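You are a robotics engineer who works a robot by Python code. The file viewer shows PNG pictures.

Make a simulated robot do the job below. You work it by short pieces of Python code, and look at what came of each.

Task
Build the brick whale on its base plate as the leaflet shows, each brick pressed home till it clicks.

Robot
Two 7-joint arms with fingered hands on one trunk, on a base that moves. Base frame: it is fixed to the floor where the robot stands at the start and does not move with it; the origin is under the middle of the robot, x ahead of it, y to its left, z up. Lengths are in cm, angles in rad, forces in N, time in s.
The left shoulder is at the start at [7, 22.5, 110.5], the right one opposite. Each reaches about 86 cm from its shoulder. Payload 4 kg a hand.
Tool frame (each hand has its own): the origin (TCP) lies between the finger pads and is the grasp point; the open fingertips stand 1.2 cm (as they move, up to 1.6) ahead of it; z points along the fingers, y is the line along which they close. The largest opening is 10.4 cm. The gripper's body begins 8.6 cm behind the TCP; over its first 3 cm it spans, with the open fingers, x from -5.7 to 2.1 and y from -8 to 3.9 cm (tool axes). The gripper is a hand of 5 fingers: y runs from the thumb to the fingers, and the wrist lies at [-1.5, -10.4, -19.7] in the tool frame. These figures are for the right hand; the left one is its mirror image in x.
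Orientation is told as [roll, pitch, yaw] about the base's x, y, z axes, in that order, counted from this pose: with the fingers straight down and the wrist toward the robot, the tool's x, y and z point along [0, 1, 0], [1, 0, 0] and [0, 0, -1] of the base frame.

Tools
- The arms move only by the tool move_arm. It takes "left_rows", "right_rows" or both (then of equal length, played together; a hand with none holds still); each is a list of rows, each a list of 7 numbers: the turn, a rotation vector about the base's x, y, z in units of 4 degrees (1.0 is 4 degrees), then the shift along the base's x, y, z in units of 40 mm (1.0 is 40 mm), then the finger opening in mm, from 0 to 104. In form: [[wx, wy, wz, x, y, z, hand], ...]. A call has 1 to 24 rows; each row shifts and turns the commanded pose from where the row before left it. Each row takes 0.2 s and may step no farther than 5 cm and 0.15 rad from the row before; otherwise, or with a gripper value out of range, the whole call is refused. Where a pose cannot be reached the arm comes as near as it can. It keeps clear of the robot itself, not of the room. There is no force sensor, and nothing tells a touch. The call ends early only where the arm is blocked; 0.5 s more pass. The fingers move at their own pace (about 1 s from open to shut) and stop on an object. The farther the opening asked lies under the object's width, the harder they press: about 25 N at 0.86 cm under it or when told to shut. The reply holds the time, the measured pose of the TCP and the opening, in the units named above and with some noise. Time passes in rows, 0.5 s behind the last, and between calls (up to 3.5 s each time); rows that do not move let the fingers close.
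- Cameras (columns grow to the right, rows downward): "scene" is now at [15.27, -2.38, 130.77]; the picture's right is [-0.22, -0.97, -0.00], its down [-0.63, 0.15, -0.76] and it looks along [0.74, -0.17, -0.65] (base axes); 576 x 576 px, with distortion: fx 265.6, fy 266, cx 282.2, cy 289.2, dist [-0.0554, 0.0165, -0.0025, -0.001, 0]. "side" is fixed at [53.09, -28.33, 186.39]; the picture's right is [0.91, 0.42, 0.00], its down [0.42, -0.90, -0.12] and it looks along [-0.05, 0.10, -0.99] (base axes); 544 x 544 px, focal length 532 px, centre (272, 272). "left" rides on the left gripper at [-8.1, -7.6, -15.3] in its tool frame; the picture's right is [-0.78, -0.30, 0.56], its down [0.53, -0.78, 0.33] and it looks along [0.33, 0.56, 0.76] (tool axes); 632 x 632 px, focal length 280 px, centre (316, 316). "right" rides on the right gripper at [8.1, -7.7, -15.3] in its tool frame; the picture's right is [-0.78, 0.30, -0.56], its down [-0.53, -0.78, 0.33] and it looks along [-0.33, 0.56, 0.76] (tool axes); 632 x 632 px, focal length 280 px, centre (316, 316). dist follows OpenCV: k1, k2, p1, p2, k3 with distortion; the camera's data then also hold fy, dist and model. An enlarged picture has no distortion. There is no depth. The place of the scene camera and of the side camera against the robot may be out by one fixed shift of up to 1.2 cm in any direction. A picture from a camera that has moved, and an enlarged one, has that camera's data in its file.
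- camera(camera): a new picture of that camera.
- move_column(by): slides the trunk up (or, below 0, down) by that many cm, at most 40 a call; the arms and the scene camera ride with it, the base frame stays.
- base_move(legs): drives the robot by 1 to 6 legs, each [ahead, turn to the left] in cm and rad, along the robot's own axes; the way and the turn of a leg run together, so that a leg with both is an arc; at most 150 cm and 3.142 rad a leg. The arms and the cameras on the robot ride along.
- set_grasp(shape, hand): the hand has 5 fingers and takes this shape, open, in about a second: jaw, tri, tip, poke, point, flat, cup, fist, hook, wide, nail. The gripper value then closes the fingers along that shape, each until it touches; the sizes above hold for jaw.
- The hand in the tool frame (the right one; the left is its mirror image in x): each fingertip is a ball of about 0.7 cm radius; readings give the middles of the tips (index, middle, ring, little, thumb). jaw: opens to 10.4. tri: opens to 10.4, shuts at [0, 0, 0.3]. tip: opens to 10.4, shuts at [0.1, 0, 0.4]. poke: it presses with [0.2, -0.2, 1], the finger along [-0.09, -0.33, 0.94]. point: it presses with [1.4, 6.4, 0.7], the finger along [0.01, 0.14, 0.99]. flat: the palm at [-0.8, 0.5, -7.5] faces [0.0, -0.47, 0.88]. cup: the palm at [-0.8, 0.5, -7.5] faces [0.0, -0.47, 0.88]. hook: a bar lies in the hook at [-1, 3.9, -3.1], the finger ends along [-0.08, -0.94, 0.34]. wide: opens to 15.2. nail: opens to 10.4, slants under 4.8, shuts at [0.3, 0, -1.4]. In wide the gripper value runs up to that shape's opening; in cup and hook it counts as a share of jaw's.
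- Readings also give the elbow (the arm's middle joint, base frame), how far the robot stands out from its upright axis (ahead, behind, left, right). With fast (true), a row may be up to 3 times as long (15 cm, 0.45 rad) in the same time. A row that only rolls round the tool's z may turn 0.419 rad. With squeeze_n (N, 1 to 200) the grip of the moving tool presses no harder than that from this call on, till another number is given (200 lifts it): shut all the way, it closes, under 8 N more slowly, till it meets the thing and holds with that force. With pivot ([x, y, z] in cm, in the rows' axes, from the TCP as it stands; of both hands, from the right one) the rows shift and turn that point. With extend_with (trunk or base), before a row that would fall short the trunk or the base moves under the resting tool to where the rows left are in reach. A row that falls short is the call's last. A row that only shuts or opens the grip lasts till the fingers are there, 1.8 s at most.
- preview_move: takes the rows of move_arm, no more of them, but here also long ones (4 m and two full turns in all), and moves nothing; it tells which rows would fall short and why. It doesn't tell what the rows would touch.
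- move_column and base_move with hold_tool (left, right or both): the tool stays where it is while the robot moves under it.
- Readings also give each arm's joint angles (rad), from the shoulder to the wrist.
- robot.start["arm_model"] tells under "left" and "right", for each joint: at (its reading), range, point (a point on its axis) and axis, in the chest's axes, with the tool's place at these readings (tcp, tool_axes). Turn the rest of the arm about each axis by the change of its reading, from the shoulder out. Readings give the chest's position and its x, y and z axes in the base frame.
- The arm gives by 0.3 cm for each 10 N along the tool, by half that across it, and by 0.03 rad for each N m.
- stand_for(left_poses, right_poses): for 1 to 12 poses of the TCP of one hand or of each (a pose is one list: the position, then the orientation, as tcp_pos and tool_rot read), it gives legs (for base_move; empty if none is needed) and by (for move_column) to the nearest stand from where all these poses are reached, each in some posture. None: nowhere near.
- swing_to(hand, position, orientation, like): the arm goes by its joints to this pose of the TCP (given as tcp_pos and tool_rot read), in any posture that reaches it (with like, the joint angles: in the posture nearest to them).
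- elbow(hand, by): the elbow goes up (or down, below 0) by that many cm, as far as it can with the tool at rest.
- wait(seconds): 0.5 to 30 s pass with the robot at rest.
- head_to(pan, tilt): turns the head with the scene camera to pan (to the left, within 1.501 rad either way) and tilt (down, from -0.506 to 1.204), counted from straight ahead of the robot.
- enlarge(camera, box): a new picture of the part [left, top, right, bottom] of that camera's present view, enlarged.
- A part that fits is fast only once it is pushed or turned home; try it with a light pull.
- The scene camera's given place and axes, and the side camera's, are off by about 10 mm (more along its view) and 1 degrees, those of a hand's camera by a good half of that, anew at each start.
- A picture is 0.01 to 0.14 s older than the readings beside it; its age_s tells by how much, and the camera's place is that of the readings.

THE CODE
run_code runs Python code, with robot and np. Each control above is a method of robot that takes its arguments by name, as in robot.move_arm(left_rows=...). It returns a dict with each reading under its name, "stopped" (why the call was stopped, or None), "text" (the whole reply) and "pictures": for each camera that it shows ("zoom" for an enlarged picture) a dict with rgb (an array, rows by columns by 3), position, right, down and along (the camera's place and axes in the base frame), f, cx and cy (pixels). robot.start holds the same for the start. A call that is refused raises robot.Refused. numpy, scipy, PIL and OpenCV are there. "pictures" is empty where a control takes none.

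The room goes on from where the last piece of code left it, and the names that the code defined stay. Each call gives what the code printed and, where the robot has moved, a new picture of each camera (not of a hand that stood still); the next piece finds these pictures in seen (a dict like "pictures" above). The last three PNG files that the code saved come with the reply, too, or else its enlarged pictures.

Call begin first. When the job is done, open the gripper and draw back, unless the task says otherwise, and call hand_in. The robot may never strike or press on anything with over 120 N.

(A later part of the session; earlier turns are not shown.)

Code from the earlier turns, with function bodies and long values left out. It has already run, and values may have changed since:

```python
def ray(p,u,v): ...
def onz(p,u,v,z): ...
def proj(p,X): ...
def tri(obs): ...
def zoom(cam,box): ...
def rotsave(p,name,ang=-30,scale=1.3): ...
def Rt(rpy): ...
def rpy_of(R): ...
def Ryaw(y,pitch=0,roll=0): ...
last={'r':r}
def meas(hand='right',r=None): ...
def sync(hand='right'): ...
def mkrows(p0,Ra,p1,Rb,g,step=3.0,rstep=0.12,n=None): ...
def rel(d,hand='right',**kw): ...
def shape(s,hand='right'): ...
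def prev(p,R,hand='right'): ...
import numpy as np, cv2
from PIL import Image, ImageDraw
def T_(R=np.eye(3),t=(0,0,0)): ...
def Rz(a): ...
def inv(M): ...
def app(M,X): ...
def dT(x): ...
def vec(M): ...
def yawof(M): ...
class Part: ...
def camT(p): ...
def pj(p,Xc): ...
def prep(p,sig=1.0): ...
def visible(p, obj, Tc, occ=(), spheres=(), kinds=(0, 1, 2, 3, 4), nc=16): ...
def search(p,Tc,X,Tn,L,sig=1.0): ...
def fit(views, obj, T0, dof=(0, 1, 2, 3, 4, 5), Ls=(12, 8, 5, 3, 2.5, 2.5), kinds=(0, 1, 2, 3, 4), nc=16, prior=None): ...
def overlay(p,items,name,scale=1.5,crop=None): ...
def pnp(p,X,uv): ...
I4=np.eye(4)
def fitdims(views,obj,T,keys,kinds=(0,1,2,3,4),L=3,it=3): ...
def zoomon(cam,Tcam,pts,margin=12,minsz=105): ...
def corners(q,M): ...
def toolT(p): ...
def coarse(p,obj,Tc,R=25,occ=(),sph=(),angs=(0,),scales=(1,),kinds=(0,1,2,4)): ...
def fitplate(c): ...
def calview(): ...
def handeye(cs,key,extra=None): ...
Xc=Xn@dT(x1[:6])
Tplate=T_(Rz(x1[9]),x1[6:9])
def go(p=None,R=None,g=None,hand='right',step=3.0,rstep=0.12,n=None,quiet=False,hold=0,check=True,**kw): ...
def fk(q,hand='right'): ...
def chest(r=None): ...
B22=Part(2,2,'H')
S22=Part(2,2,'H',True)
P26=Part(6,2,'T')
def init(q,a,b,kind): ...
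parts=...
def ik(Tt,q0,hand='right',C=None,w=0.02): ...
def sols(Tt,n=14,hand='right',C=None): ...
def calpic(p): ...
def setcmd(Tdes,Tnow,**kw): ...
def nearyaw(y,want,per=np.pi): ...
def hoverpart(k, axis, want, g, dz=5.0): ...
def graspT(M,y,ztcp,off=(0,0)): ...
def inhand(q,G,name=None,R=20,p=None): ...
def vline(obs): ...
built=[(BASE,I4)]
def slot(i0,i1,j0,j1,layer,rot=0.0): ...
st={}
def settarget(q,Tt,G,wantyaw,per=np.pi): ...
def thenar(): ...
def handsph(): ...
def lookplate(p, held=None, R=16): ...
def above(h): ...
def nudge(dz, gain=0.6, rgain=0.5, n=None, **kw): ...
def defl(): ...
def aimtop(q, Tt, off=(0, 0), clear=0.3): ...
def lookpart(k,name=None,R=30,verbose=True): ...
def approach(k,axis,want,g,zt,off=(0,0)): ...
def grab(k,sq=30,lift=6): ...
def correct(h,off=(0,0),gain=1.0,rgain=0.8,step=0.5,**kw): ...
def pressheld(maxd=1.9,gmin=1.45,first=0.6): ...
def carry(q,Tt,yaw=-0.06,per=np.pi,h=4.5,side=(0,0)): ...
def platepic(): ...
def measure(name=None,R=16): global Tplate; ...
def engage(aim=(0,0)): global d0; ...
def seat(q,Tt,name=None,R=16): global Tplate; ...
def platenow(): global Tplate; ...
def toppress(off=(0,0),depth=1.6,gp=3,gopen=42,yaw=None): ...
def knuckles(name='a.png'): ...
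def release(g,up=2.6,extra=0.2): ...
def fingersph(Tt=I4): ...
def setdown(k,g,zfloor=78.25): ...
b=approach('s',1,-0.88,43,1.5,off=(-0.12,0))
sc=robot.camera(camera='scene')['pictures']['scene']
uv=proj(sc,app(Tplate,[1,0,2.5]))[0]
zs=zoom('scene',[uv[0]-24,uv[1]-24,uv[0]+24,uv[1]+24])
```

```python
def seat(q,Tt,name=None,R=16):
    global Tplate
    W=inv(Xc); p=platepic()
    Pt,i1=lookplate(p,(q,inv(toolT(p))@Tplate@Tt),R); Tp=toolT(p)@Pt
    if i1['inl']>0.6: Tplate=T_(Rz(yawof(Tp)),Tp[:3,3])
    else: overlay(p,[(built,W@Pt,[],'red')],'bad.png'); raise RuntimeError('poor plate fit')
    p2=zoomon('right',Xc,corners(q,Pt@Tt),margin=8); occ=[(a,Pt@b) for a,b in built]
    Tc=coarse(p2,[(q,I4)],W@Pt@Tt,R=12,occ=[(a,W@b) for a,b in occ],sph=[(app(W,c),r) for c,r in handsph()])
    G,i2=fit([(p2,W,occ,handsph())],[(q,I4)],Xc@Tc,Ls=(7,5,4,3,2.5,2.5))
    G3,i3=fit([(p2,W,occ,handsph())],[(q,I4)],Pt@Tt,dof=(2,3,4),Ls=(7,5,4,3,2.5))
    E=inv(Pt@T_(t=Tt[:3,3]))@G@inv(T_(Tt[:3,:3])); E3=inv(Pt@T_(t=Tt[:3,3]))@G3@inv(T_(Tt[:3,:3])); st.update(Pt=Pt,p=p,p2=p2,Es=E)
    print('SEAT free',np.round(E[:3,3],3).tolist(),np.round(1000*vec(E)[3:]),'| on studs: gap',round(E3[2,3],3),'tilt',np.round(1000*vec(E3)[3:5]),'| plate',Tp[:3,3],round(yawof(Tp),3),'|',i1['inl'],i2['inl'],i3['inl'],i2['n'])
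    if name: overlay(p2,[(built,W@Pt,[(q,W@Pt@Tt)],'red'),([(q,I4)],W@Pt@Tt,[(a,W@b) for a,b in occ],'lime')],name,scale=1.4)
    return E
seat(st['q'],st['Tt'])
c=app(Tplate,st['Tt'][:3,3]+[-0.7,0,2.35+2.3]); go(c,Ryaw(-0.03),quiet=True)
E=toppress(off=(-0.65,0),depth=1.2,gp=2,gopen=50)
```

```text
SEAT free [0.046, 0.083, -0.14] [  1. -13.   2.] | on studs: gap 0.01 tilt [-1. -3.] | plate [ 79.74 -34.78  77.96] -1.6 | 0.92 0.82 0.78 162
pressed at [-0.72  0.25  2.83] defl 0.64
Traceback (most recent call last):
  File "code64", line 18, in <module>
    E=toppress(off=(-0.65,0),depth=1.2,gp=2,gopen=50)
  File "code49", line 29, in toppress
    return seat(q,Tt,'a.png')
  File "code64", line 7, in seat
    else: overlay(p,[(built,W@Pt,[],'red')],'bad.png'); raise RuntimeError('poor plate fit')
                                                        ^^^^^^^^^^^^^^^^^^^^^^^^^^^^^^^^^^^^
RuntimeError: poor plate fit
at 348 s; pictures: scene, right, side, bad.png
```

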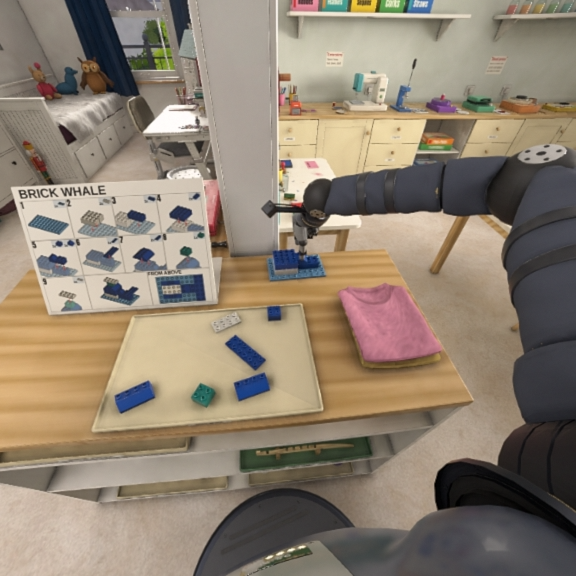

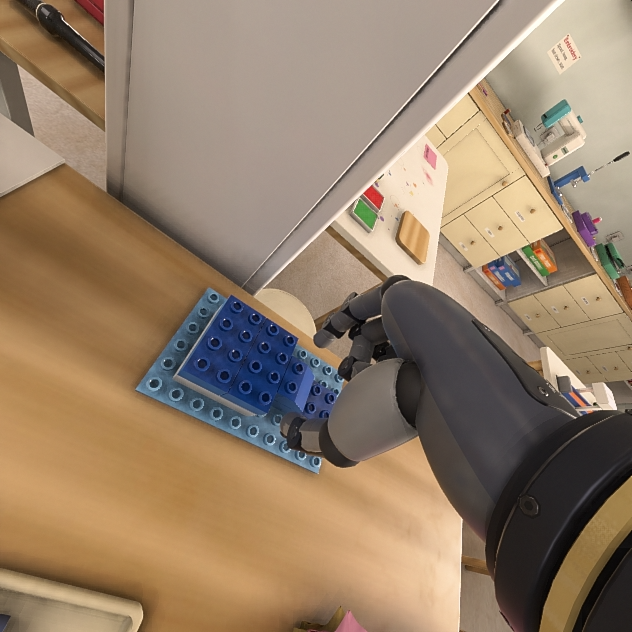

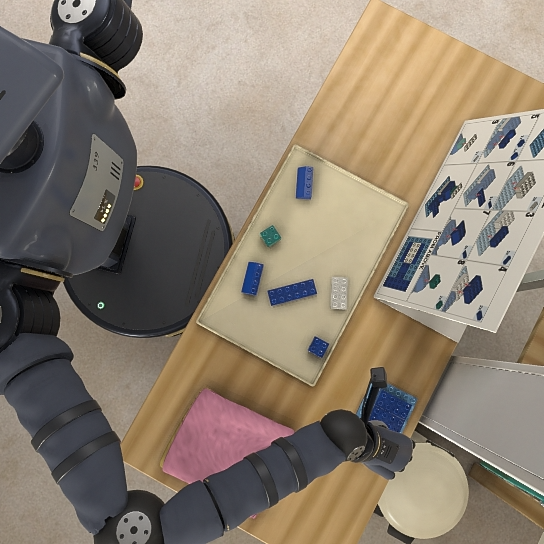

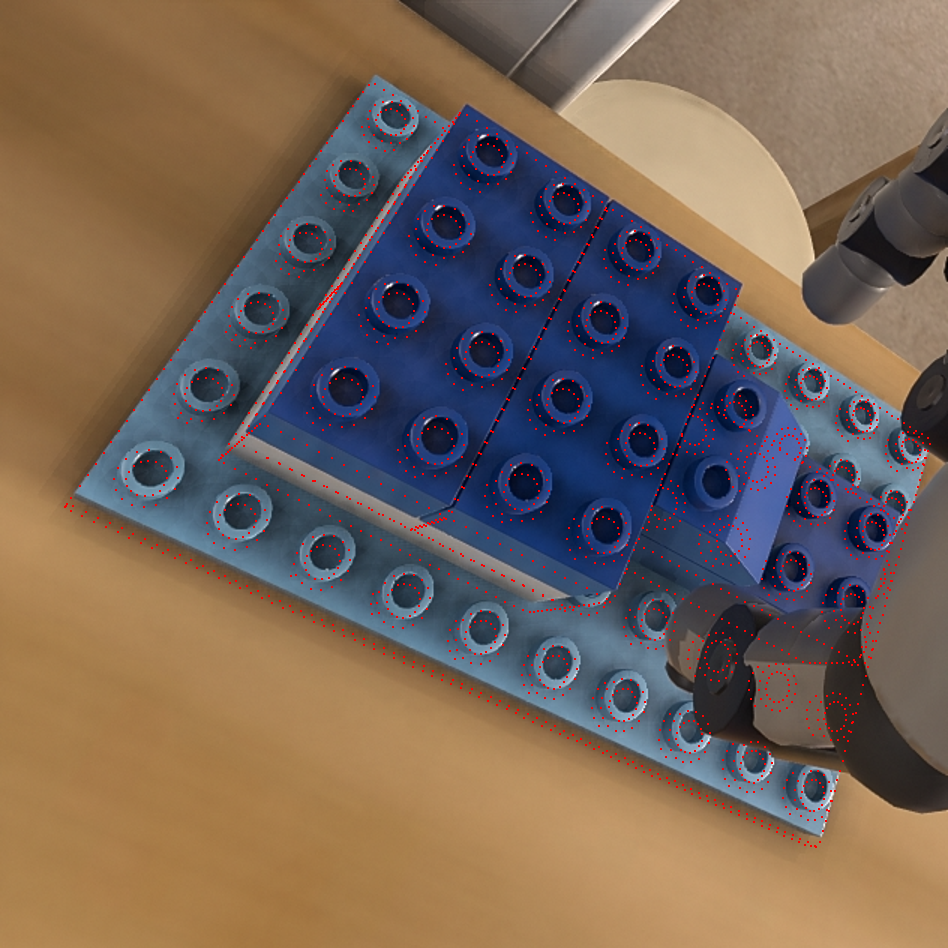

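```python
def lookplate(p,held=None,R=16):
    Tt=toolT(p); T0=inv(Tt)@Tplate; W=inv(Xc); occ=[held] if held else []; sph=handsph(); best=None
    for RR,angs in((R,(0,)),(45,(-0.04,-0.02,0,0.02,0.04))):
        Tc=coarse(p,built,W@T0,R=RR,angs=angs,occ=[(q,W@M) for q,M in occ],sph=[(app(W,c),r) for c,r in sph],scales=(0.985,1,1.015))
        o=fit([(p,W,occ,sph)],built,Xc@Tc,Ls=(6,5,4,3,2.5),nc=12)
        if best is None or o[1]['inl']>best[1]['inl']: best=o
        if o[1]['inl']>0.75: break
    return best
seat(st['q'],st['Tt'],'a.png'); seat(st['q'],st['Tt'],'a.png');
```

```text
SEAT free [0.01, -0.015, 0.026] [-7. -9.  1.] | on studs: gap 0.015 tilt [-1. -4.] | plate [ 80.02 -35.05  77.93] -1.599 | 0.89 0.77 0.75 165
SEAT free [0.011, -0.014, 0.025] [-7. -9.  1.] | on studs: gap 0.016 tilt [-1. -4.] | plate [ 80.02 -35.05  77.93] -1.599 | 0.9 0.78 0.75 165
at 348 s; pictures: a.png
```

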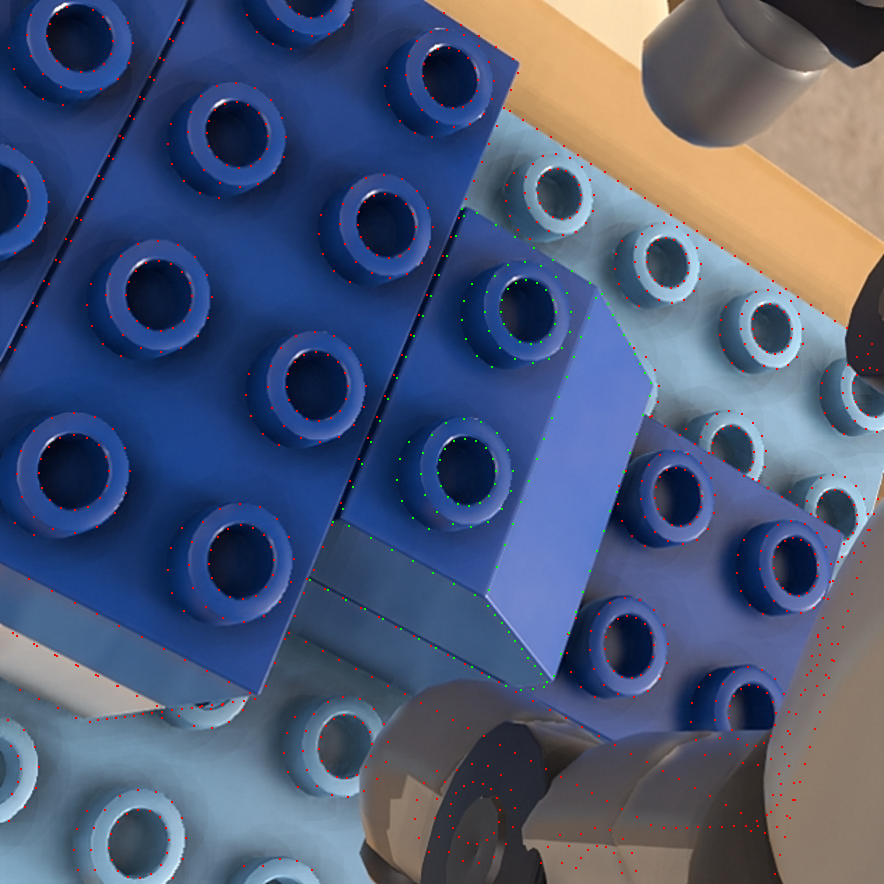

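```python
rel([-2,0,3],quiet=True)
shape('tri'); go(g=20,quiet=True)
c=app(Tplate,st['Tt'][:3,3]+[0.1,0,2.35+3]); go(c+[-3,0,1],Ryaw(1.54),quiet=True); go(c,g=3,quiet=True)
E=toppress(off=(0.1,0),depth=1.2,gp=3,gopen=45)
```

```text
pressed at [-0.25  0.07  3.44] defl 1.3
SEAT free [-0.084, 0.107, -0.177] [ 7. -2.  2.] | on studs: gap 0.002 tilt [-4. -6.] | plate [ 79.95 -34.89  77.97] -1.598 | 0.84 0.88 0.68 137
at 362 s; pictures: scene, right, side, a.png
```

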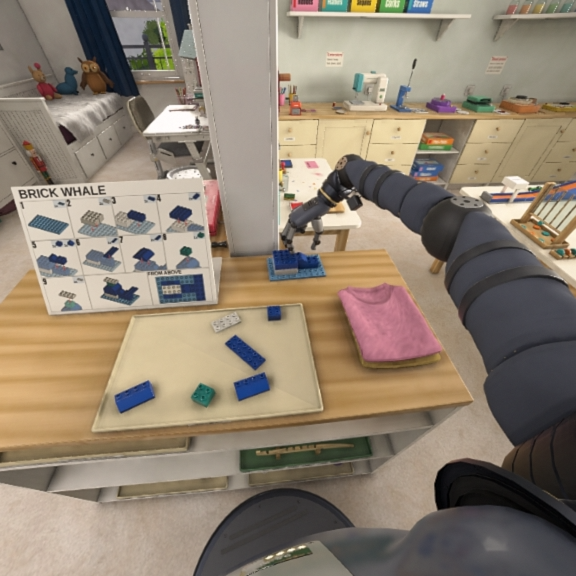

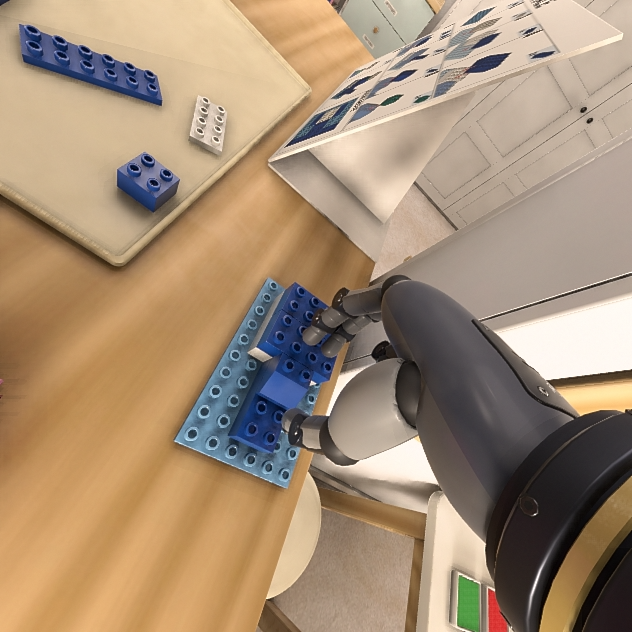

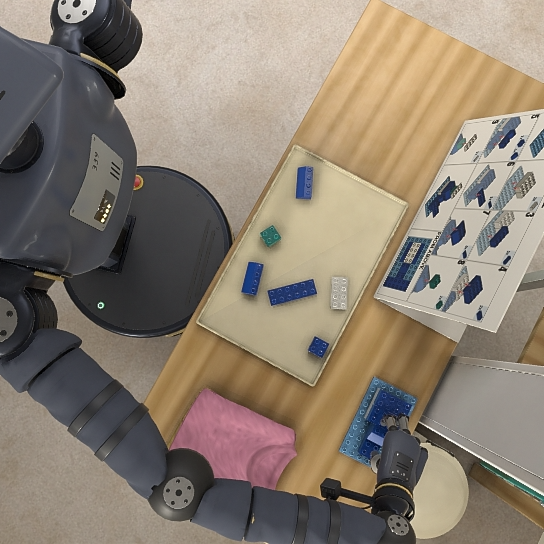

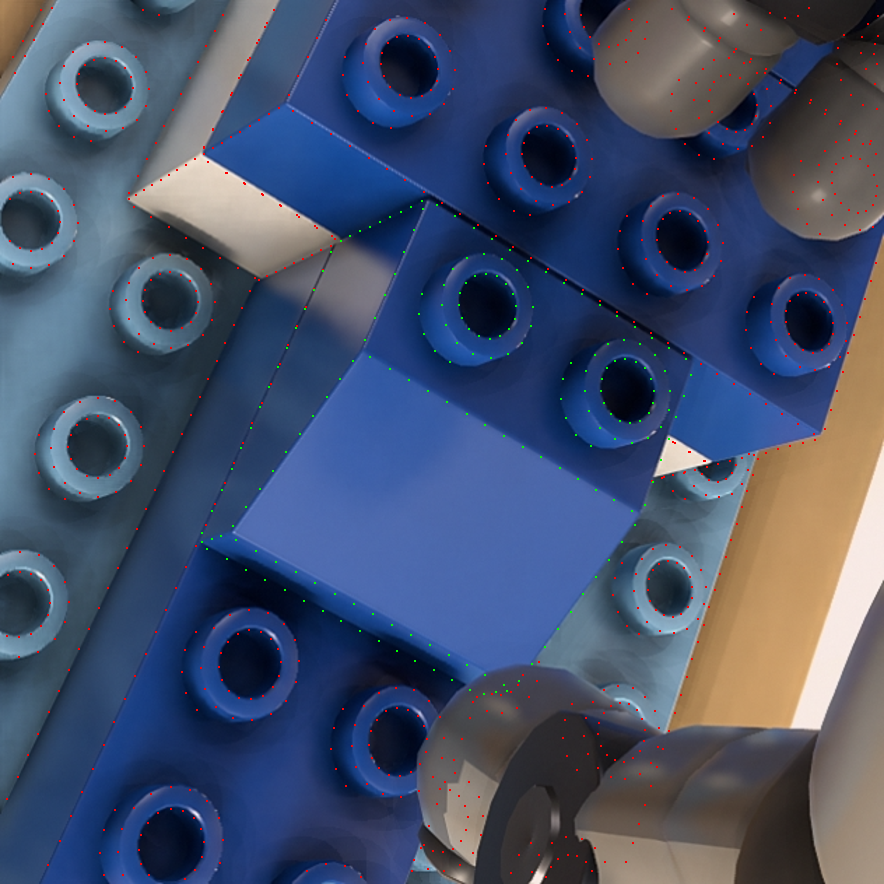

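```python
built.append((S22,st['Tt'])); del parts['s']
rel([-3,0,4],quiet=True)
go([66,-29,89],Ryaw(1.5),g=44,quiet=True)
b=approach('b',1,1.5,43,1.75)
assert abs(b[0])<0.25 and abs(b[1])<0.3
grab('b',sq=30,lift=9)
carry(B22,slot(7,8,2,3,1,0),per=np.pi/2,h=3.5,side=(0.5,0))
correct(1.3,(0.25,0)); measure()
correct(0.75,(0.08,0)); measure('a.png');
```

```text
b [ 63.13 -26.06  78.2 ] [0.003, -0.005, -0.056] {'n': 262, 'inl': 0.86, 'rms': 0.37} in tool [-0.21  0.09  7.59]
b [ 62.98 -26.15  78.28] [0.001, -0.008, -0.056] {'n': 252, 'inl': 0.83, 'rms': 0.4} in tool [ 0.   -0.04  5.07]
b [ 63.03 -26.17  78.17] [-0.003, -0.006, -0.057] {'n': 259, 'inl': 0.85, 'rms': 0.46} in tool [0.06 0.08 3.94]
b [ 63.14 -26.17  78.07] [-0.0, -0.003, -0.056] {'n': 269, 'inl': 0.88, 'rms': 0.45} in tool [0.18 0.05 1.9 ]
grasp point in tool [0.18 0.05 1.9 ] defl 0.06
w 2.7 [[0.9, 1.79, 0.38], [-0.94, 1.92, 0.3], [-0.05, -2.22, 0.23]]
in hand [ 0.09 -0.19  1.7 ] up axis (mrad) [0. 8.] yaw 3.0922 {'n': 228, 'inl': 0.91, 'rms': 0.42}
w 2.27
in hand [ 0.1  -0.22  1.68] up axis (mrad) [6. 7.] yaw 3.1075 {'n': 227, 'inl': 0.81, 'rms': 0.4}
tool yaw -0.061
off [0.679, -0.047, 3.438] rot [-4.  3.  3.] | G [ 0.11 -0.21  1.69] | plate [ 80.06 -35.02  77.99] -1.597 | 0.91 0.85 227
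off [0.166, -0.03, 1.35] rot [ 3. -4.  9.] | G [ 0.08 -0.21  1.69] | plate [ 79.84 -34.91  77.88] -1.598 | 0.9 0.88 226
off [0.017, 0.042, 0.797] rot [ 2. -0.  9.] | G [ 0.07 -0.21  1.68] | plate [ 79.93 -34.99  77.86] -1.602 | 0.9 0.87 225
at 380 s; pictures: scene, right, side, b.png, a.png
```

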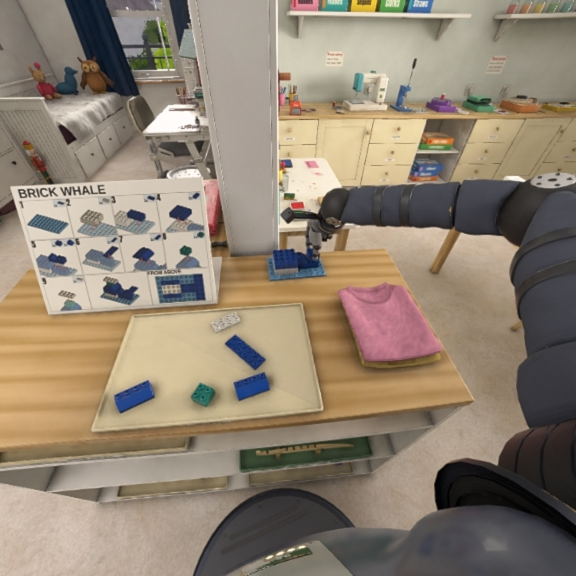

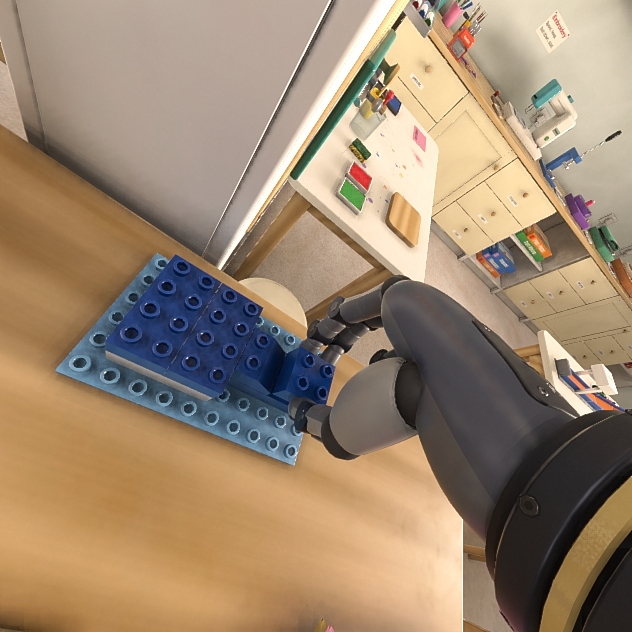

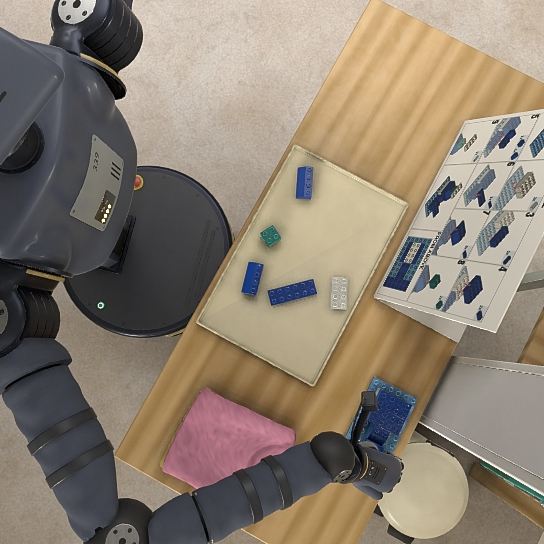

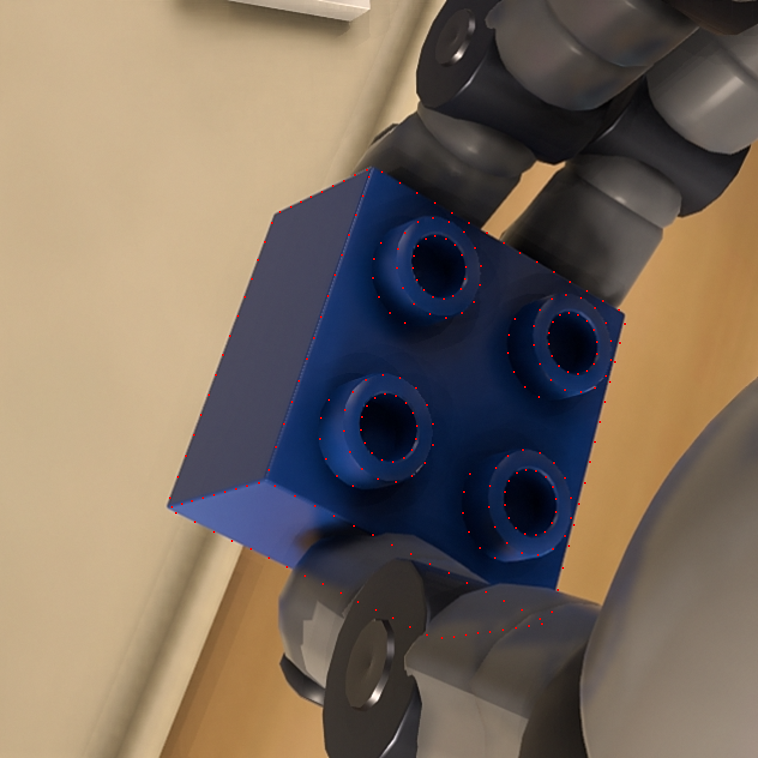

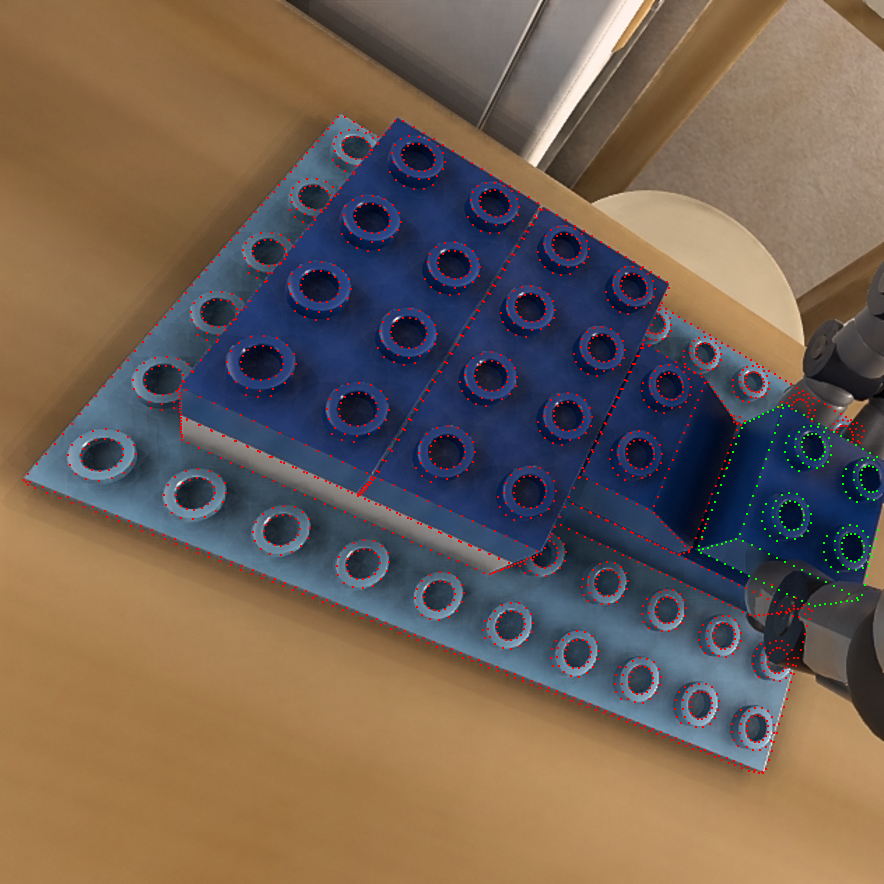

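```python
engage((0.03,0.0)); pressheld(maxd=1.3,gmin=1.2,first=0.4)
E=release(42,extra=0.2)
E=toppress(depth=1.2,gopen=50)
```

```text
off [-0.024, 0.028, 0.502] rot [2. 3. 6.] | G [ 0.09 -0.22  1.67] | plate [ 79.88 -35.03  77.86] -1.598 | 0.91 0.88 210
off [0.023, 0.023, 0.311] rot [ 4. -1.  2.] | G [ 0.07 -0.21  1.66] | plate [ 79.94 -34.85  77.93] -1.6 | 0.9 0.88 209
off [0.014, 0.017, 0.286] rot [4. 3. 2.] | G [ 0.08 -0.23  1.62] | plate [ 79.84 -34.98  77.96] -1.6 | 0.9 0.87 209
   defl 0.43
off [0.013, 0.017, 0.275] rot [3. 1. 2.] | G [ 0.11 -0.24  1.6 ] | plate [ 79.84 -34.97  77.97] -1.6 | 0.89 0.89 214
   defl 0.65
off [0.011, 0.016, 0.26] rot [4. 8. 2.] | G [ 0.13 -0.24  1.59] | plate [ 79.8  -34.97  78.  ] -1.599 | 0.9 0.88 213
   defl 0.87
off [0.012, 0.017, 0.094] rot [3. 1. 2.] | G [ 0.11 -0.26  1.59] | plate [ 79.89 -34.9   77.88] -1.602 | 0.9 0.89 212
   defl 0.79
off [-0.008, -0.012, 0.008] rot [-6.  2.  0.] | G [ 0.13 -0.29  1.53] | plate [ 79.85 -34.96  77.89] -1.602 | 0.89 0.89 213
   defl 1.03
SEAT free [-0.017, -0.013, 0.014] [-6.  4.  1.] | on studs: gap -0.011 tilt [-4.  2.] | plate [ 79.73 -34.94  77.83] -1.606 | 0.9 0.92 0.93 227
pressed at [-0.01  0.12  3.47] defl 1.21
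SEAT free [-0.026, -0.015, 0.02] [-6.  5.  1.] | on studs: gap -0.014 tilt [-5.  1.] | plate [ 79.82 -35.03  77.89] -1.606 | 0.91 0.89 0.89 246
at 397 s; pictures: scene, right, side, a.png
```

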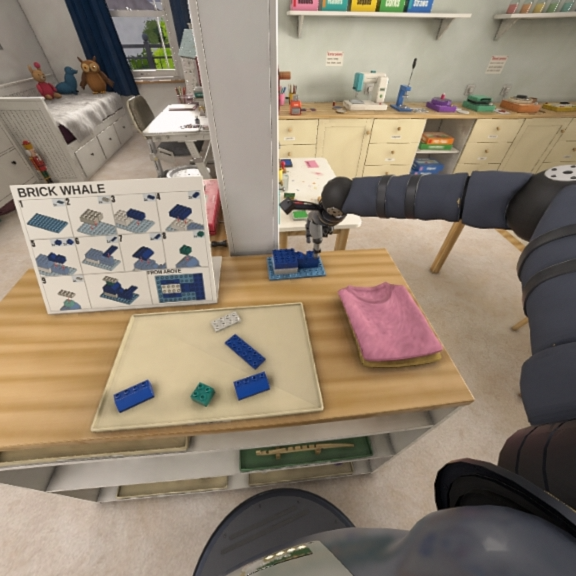

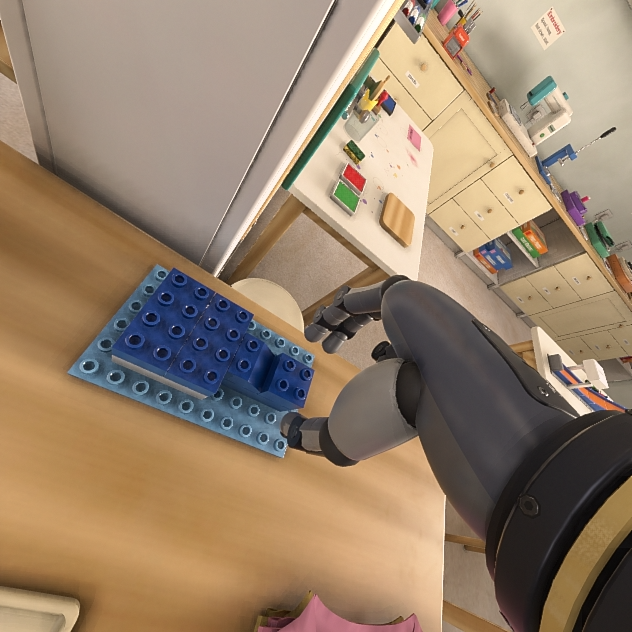

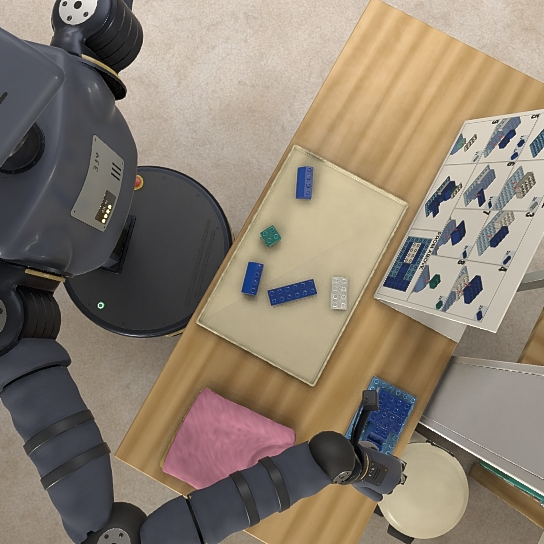

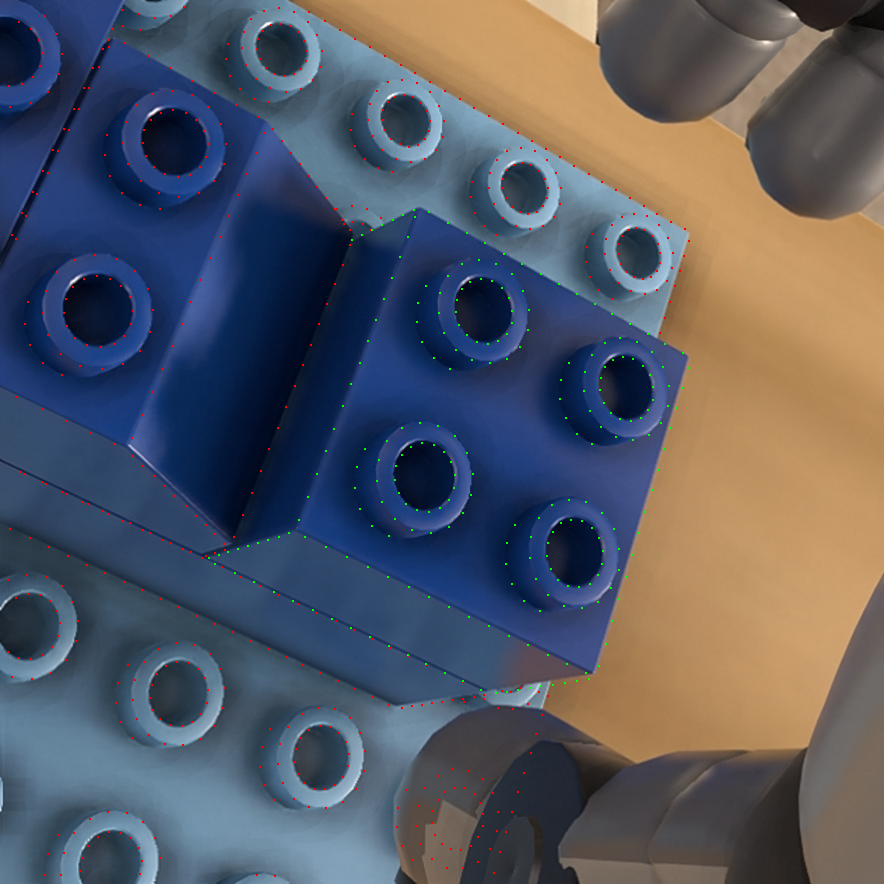

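```python
built.append((B22,st['Tt'])); del parts['b']
rel([-4,0,4],quiet=True)
go([62,-28,89],Ryaw(0.5),g=104,quiet=True)
b=approach('P',0,0.7,104,1.3,off=(0,0.2))
print(last['r']['right_fingertips'],last['r']['right_width'])
```

```text
P [ 54.08 -18.49  78.29] [0.004, -0.006, 0.696] {'n': 645, 'inl': 0.93, 'rms': 0.33} in tool [-0.2   0.34  6.08]
P [ 53.89 -18.45  78.25] [0.002, -0.003, 0.697] {'n': 641, 'inl': 0.93, 'rms': 0.34} in tool [-0.19 -0.    3.88]
P [ 53.92 -18.37  78.35] [0.001, -0.001, 0.696] {'n': 649, 'inl': 0.92, 'rms': 0.35} in tool [-0.13 -0.04  2.67]
P [ 53.87 -18.49  78.35] [0.001, -0.0, 0.696] {'n': 649, 'inl': 0.88, 'rms': 0.36} in tool [-0.17 -0.05  1.39]
grasp point in tool [ 0.03 -0.05  1.39] defl 0.01
[[0.85, 5.86, 0.3], [-0.88, 5.87, 0.4], [-2.49, -0.65, -5.6], [-3.68, -0.77, -6.14], [0.11, -6.05, 0.09]] 9.79
at 407 s; pictures: scene, right, side, a.png
```

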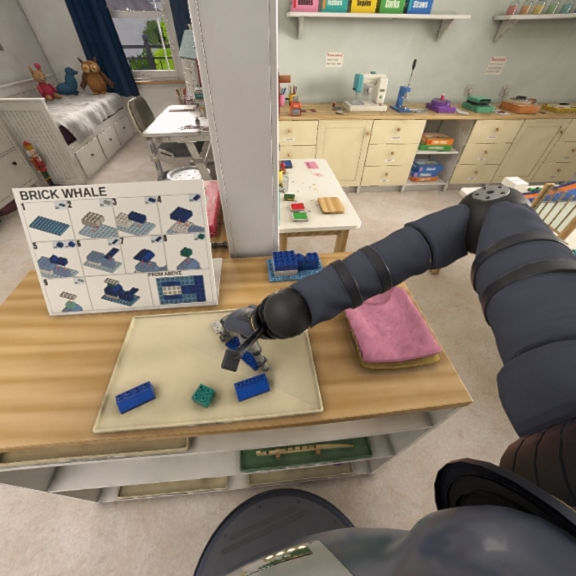

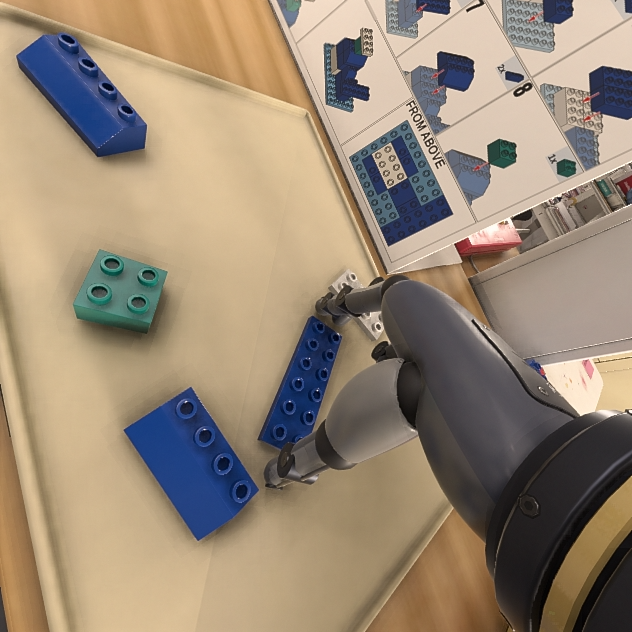

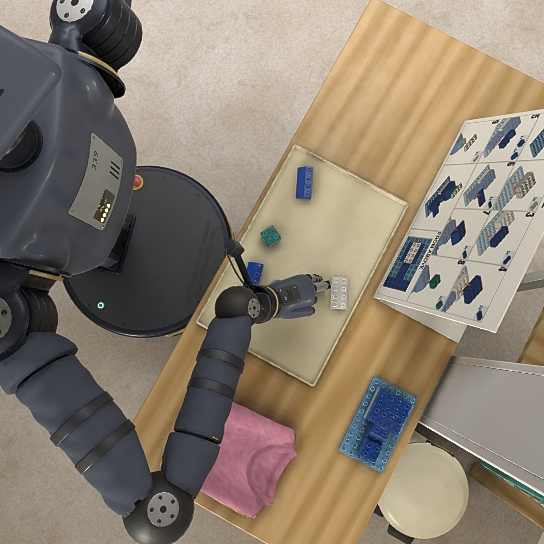

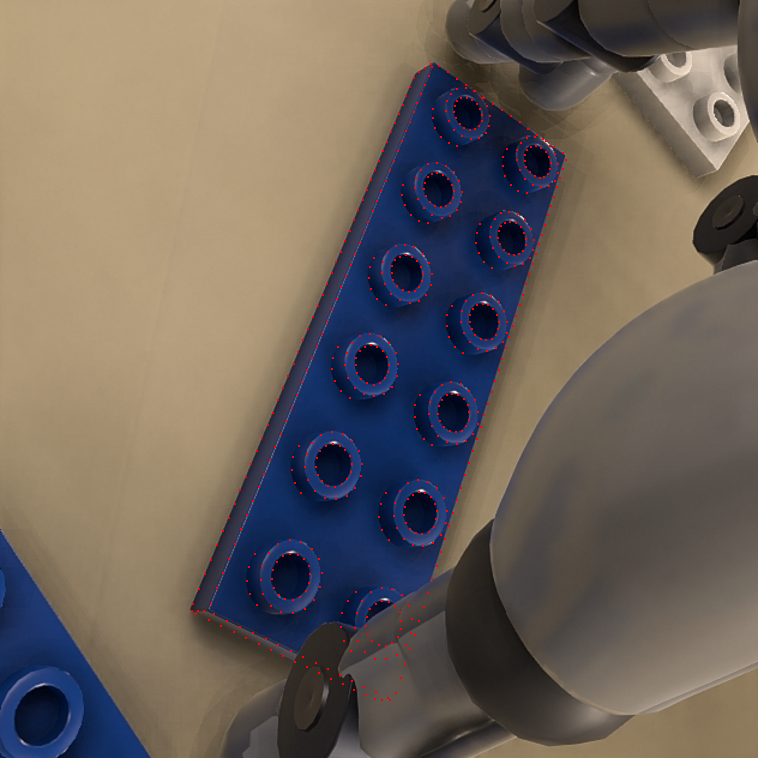

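```python
rel([0,0,-0.3],step=0.15,quiet=True); p,W,M=lookpart('P'); print(defl())
rel([0,0,-0.15],step=0.15,quiet=True); p,W,M=lookpart('P'); print(defl(),last['r']['right_fingertips'])
st['G']=inv(toolT(p))@M
r=go(g=0,squeeze_n=14,quiet=True); print(r['right_width'],r['right_fingertips'])
st['G']=inhand(P26,st['G'])
rel([0,0,0.8],step=0.3,quiet=True); st['G']=inhand(P26,st['G'],'a.png'); print(last['r']['right_width'],last['r']['right_fingertips'])
```

```text
P [ 53.97 -18.42  78.29] [0.0, -0.004, 0.693] {'n': 649, 'inl': 0.88, 'rms': 0.36} in tool [-0.18 -0.1   1.16]
0.15483848080704377
P [ 53.99 -18.42  78.16] [-0.001, -0.004, 0.696] {'n': 649, 'inl': 0.88, 'rms': 0.37} in tool [-0.19 -0.1   1.14]
0.2648384808070432 [[0.85, 5.86, 0.3], [-0.88, 5.87, 0.4], [-2.49, -0.65, -5.6], [-3.68, -0.77, -6.14], [0.11, -6.05, 0.09]]
9.2 [[0.82, 5.57, 0.41], [-0.85, 5.39, 0.28], [-2.49, -0.65, -5.6], [-3.68, -0.77, -6.14], [0.0, -5.45, 0.2]]
in hand [-0.18 -0.    1.1 ] up axis (mrad) [6. 5.] yaw 1.573 {'n': 622, 'inl': 0.9, 'rms': 0.37}
in hand [-0.24  0.05  1.76] up axis (mrad) [ 8. -5.] yaw 1.5944 {'n': 553, 'inl': 0.92, 'rms': 0.35}
8.86 [[0.78, 5.06, 0.45], [-0.93, 5.02, 0.4], [-2.49, -0.54, -6.15], [-3.59, -0.68, -6.66], [-0.01, -4.56, 0.35]]
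at 414 s; pictures: scene, right, side, a.png
```

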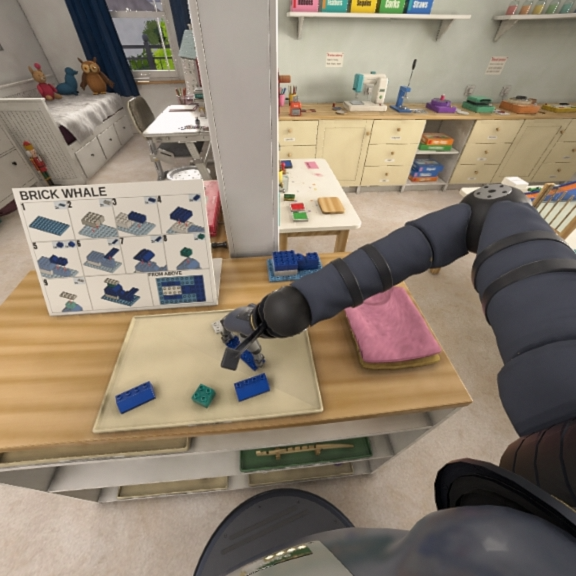

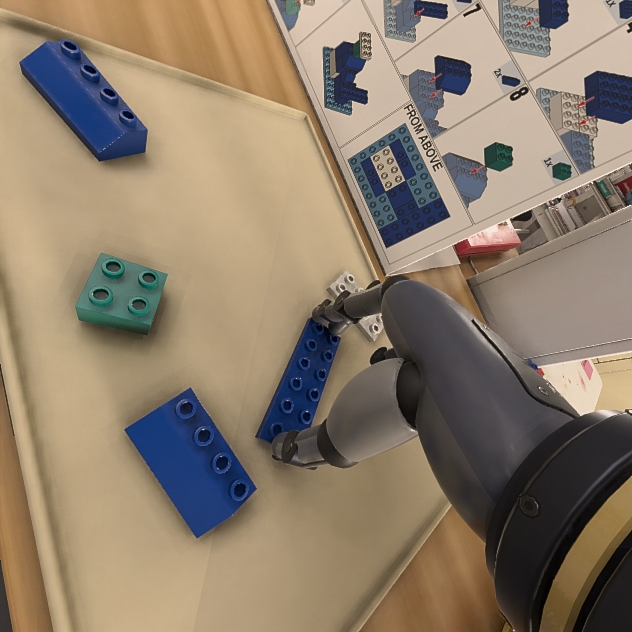

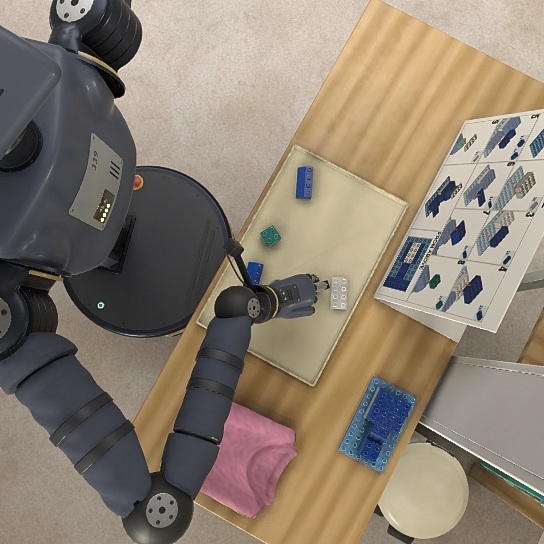

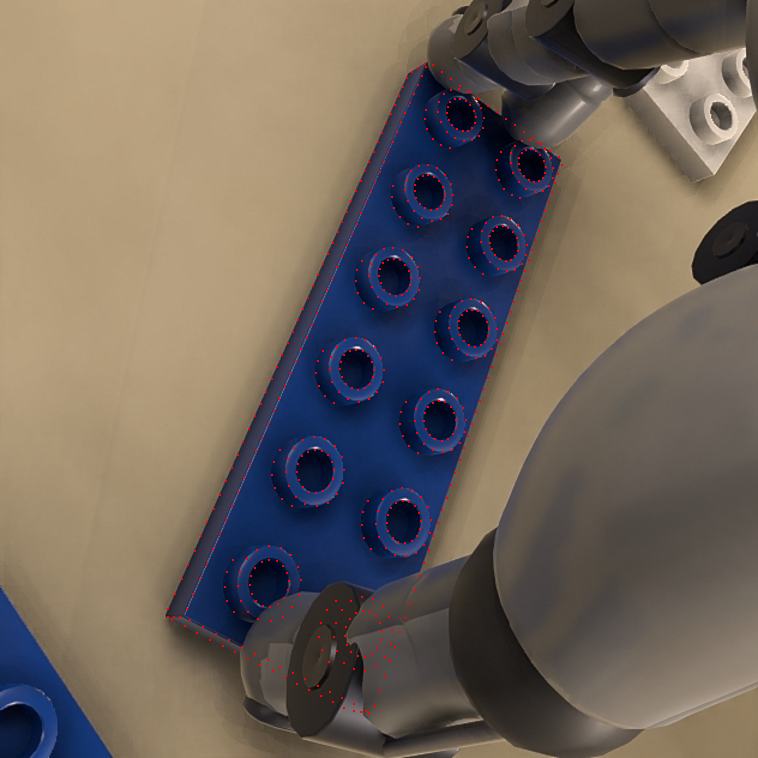

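```python
go(g=104,quiet=True); rel([0,0,6],step=1.0,quiet=True); lookpart('P')
shape('nail')
for g in (60,48,42,36,32,26):
    r=go(g=g,quiet=True); print(g,r['right_width'],r['right_fingertips'][0],r['right_fingertips'][4],r['right_fingertips'][1])
    if g in(42,32):
        zz=zoom('right',[270,320,390,440]); Image.fromarray(zz['rgb']).save('n%d.png'%g)
sc=robot.camera(camera='left')
r=go(g=42,quiet=True)
```

```text
P [ 53.87 -18.32  78.26] [0.004, -0.005, 0.677] {'n': 643, 'inl': 0.92, 'rms': 0.35} in tool [-0.35 -0.1   7.67]
60 6.0 [0.01, 3.73, -0.52] [-0.14, -3.75, -0.59] [-0.81, -0.41, -4.66]
48 4.81 [0.13, 3.07, -1.46] [0.1, -3.09, -1.35] [-0.81, -0.41, -4.66]
42 4.16 [0.08, 2.76, -1.37] [0.19, -2.94, -1.57] [-0.81, -0.41, -4.66]
36 3.52 [0.18, 2.36, -1.42] [0.21, -2.49, -1.44] [-0.81, -0.41, -4.66]
32 3.15 [0.26, 2.15, -1.35] [0.18, -2.32, -1.52] [-0.9, -0.41, -4.83]
26 2.57 [0.24, 1.88, -1.4] [0.19, -2.1, -1.55] [-0.89, -0.38, -4.71]
at 424 s; pictures: scene, right, side, n42.png, n32.png
```

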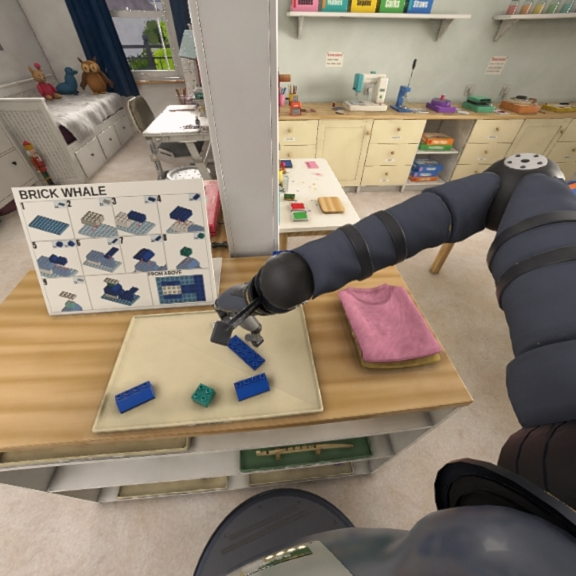

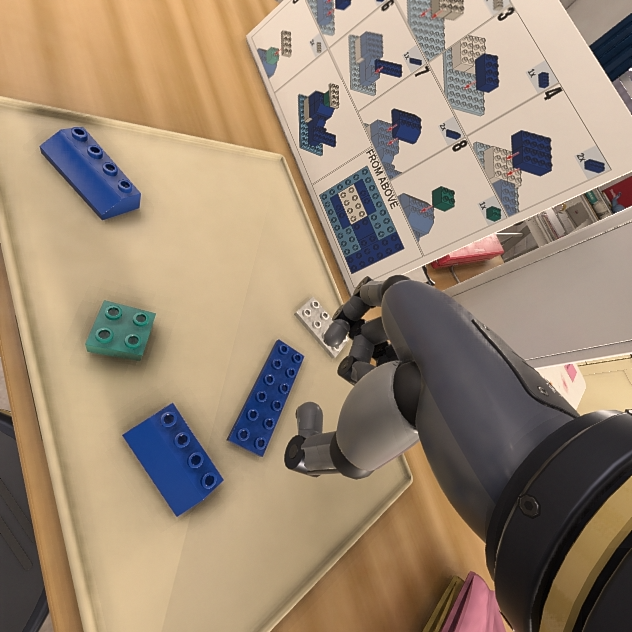

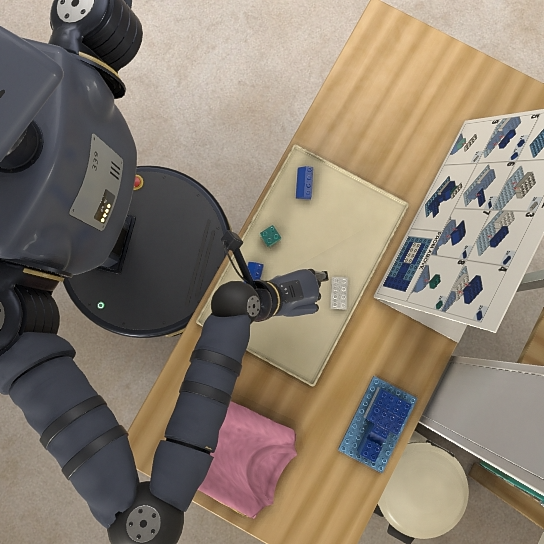

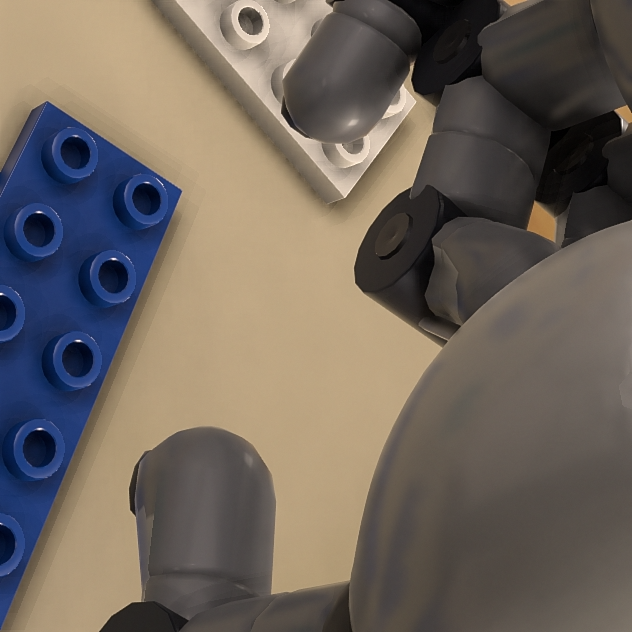

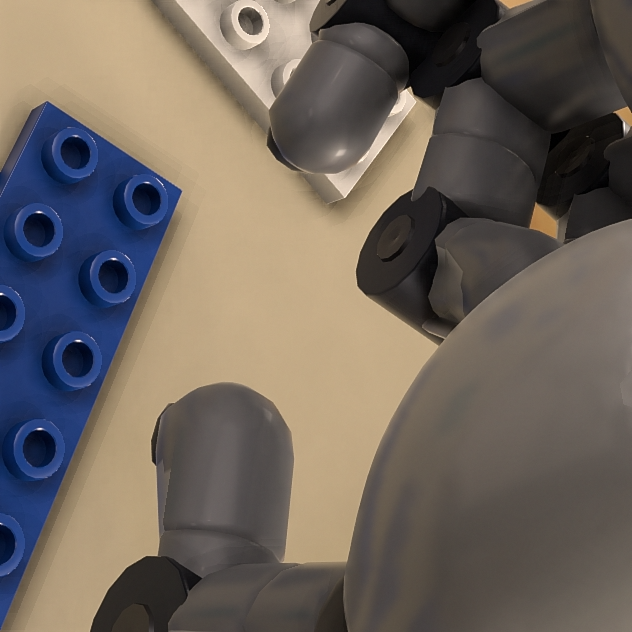

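```python
def fingersph(Tt=I4):
    f=np.array(last['r']['right_fingertips']); sh=last['r']['right_shape']; ks=(0,4) if sh in('tip','nail') else (0,1,4)
    S_=[(app(Tt,f[k]),0.85) for k in ks]
    ds=(([0,-1.0,-0.7],0.9),([0,-1.9,-1.4],1.0),([0,-1.9,-2.6],1.0),([0,-1.8,-3.8],1.0)) if sh=='nail' else (([0,-0.5,-1.2],1.0),([0,-0.8,-2.4],1.0),([0,-1.0,-3.6],1.0))
    for d,rr in ds: S_.append((app(Tt,f[4]+d),rr))
    for k in ks[:-1]: S_.append((app(Tt,f[k]+[0,0.5,-1.2]),1.0))
    return S_
go(R=Ryaw(-0.89),quiet=True)
b=approach('P',1,-0.89,43,-0.2,off=(-0.2,0))
print(last['r']['right_fingertips'],last['r']['right_width'],last['r']['right_joint angles'])
```

```text
P [ 53.87 -18.4   78.27] [0.005, 0.004, 0.672] {'n': 558, 'inl': 0.93, 'rms': 0.36} in tool [ 0.27 -0.02  5.9 ]
P [ 53.89 -18.43  78.36] [0.003, 0.007, 0.673] {'n': 518, 'inl': 0.93, 'rms': 0.36} in tool [0.2  0.13 4.08]
P [ 53.89 -18.4   78.31] [0.007, 0.006, 0.67] {'n': 490, 'inl': 0.93, 'rms': 0.36} in tool [ 0.14 -0.12  2.68]
P [ 53.94 -18.45  78.23] [0.004, 0.008, 0.673] {'n': 433, 'inl': 0.91, 'rms': 0.39} in tool [ 0.28 -0.01 -0.14]
grasp point in tool [ 0.08 -0.01 -0.15] defl 0.05
[[0.07, 2.88, -1.44], [-0.89, -0.38, -4.71], [-2.52, -0.64, -5.52], [-3.68, -0.84, -6.24], [0.12, -2.89, -1.44]] 4.29 [1.6, 0.166, -2.012, 1.834, 1.253, -1.754, 2.801]
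at 431 s; pictures: scene, right, side, a.png
```

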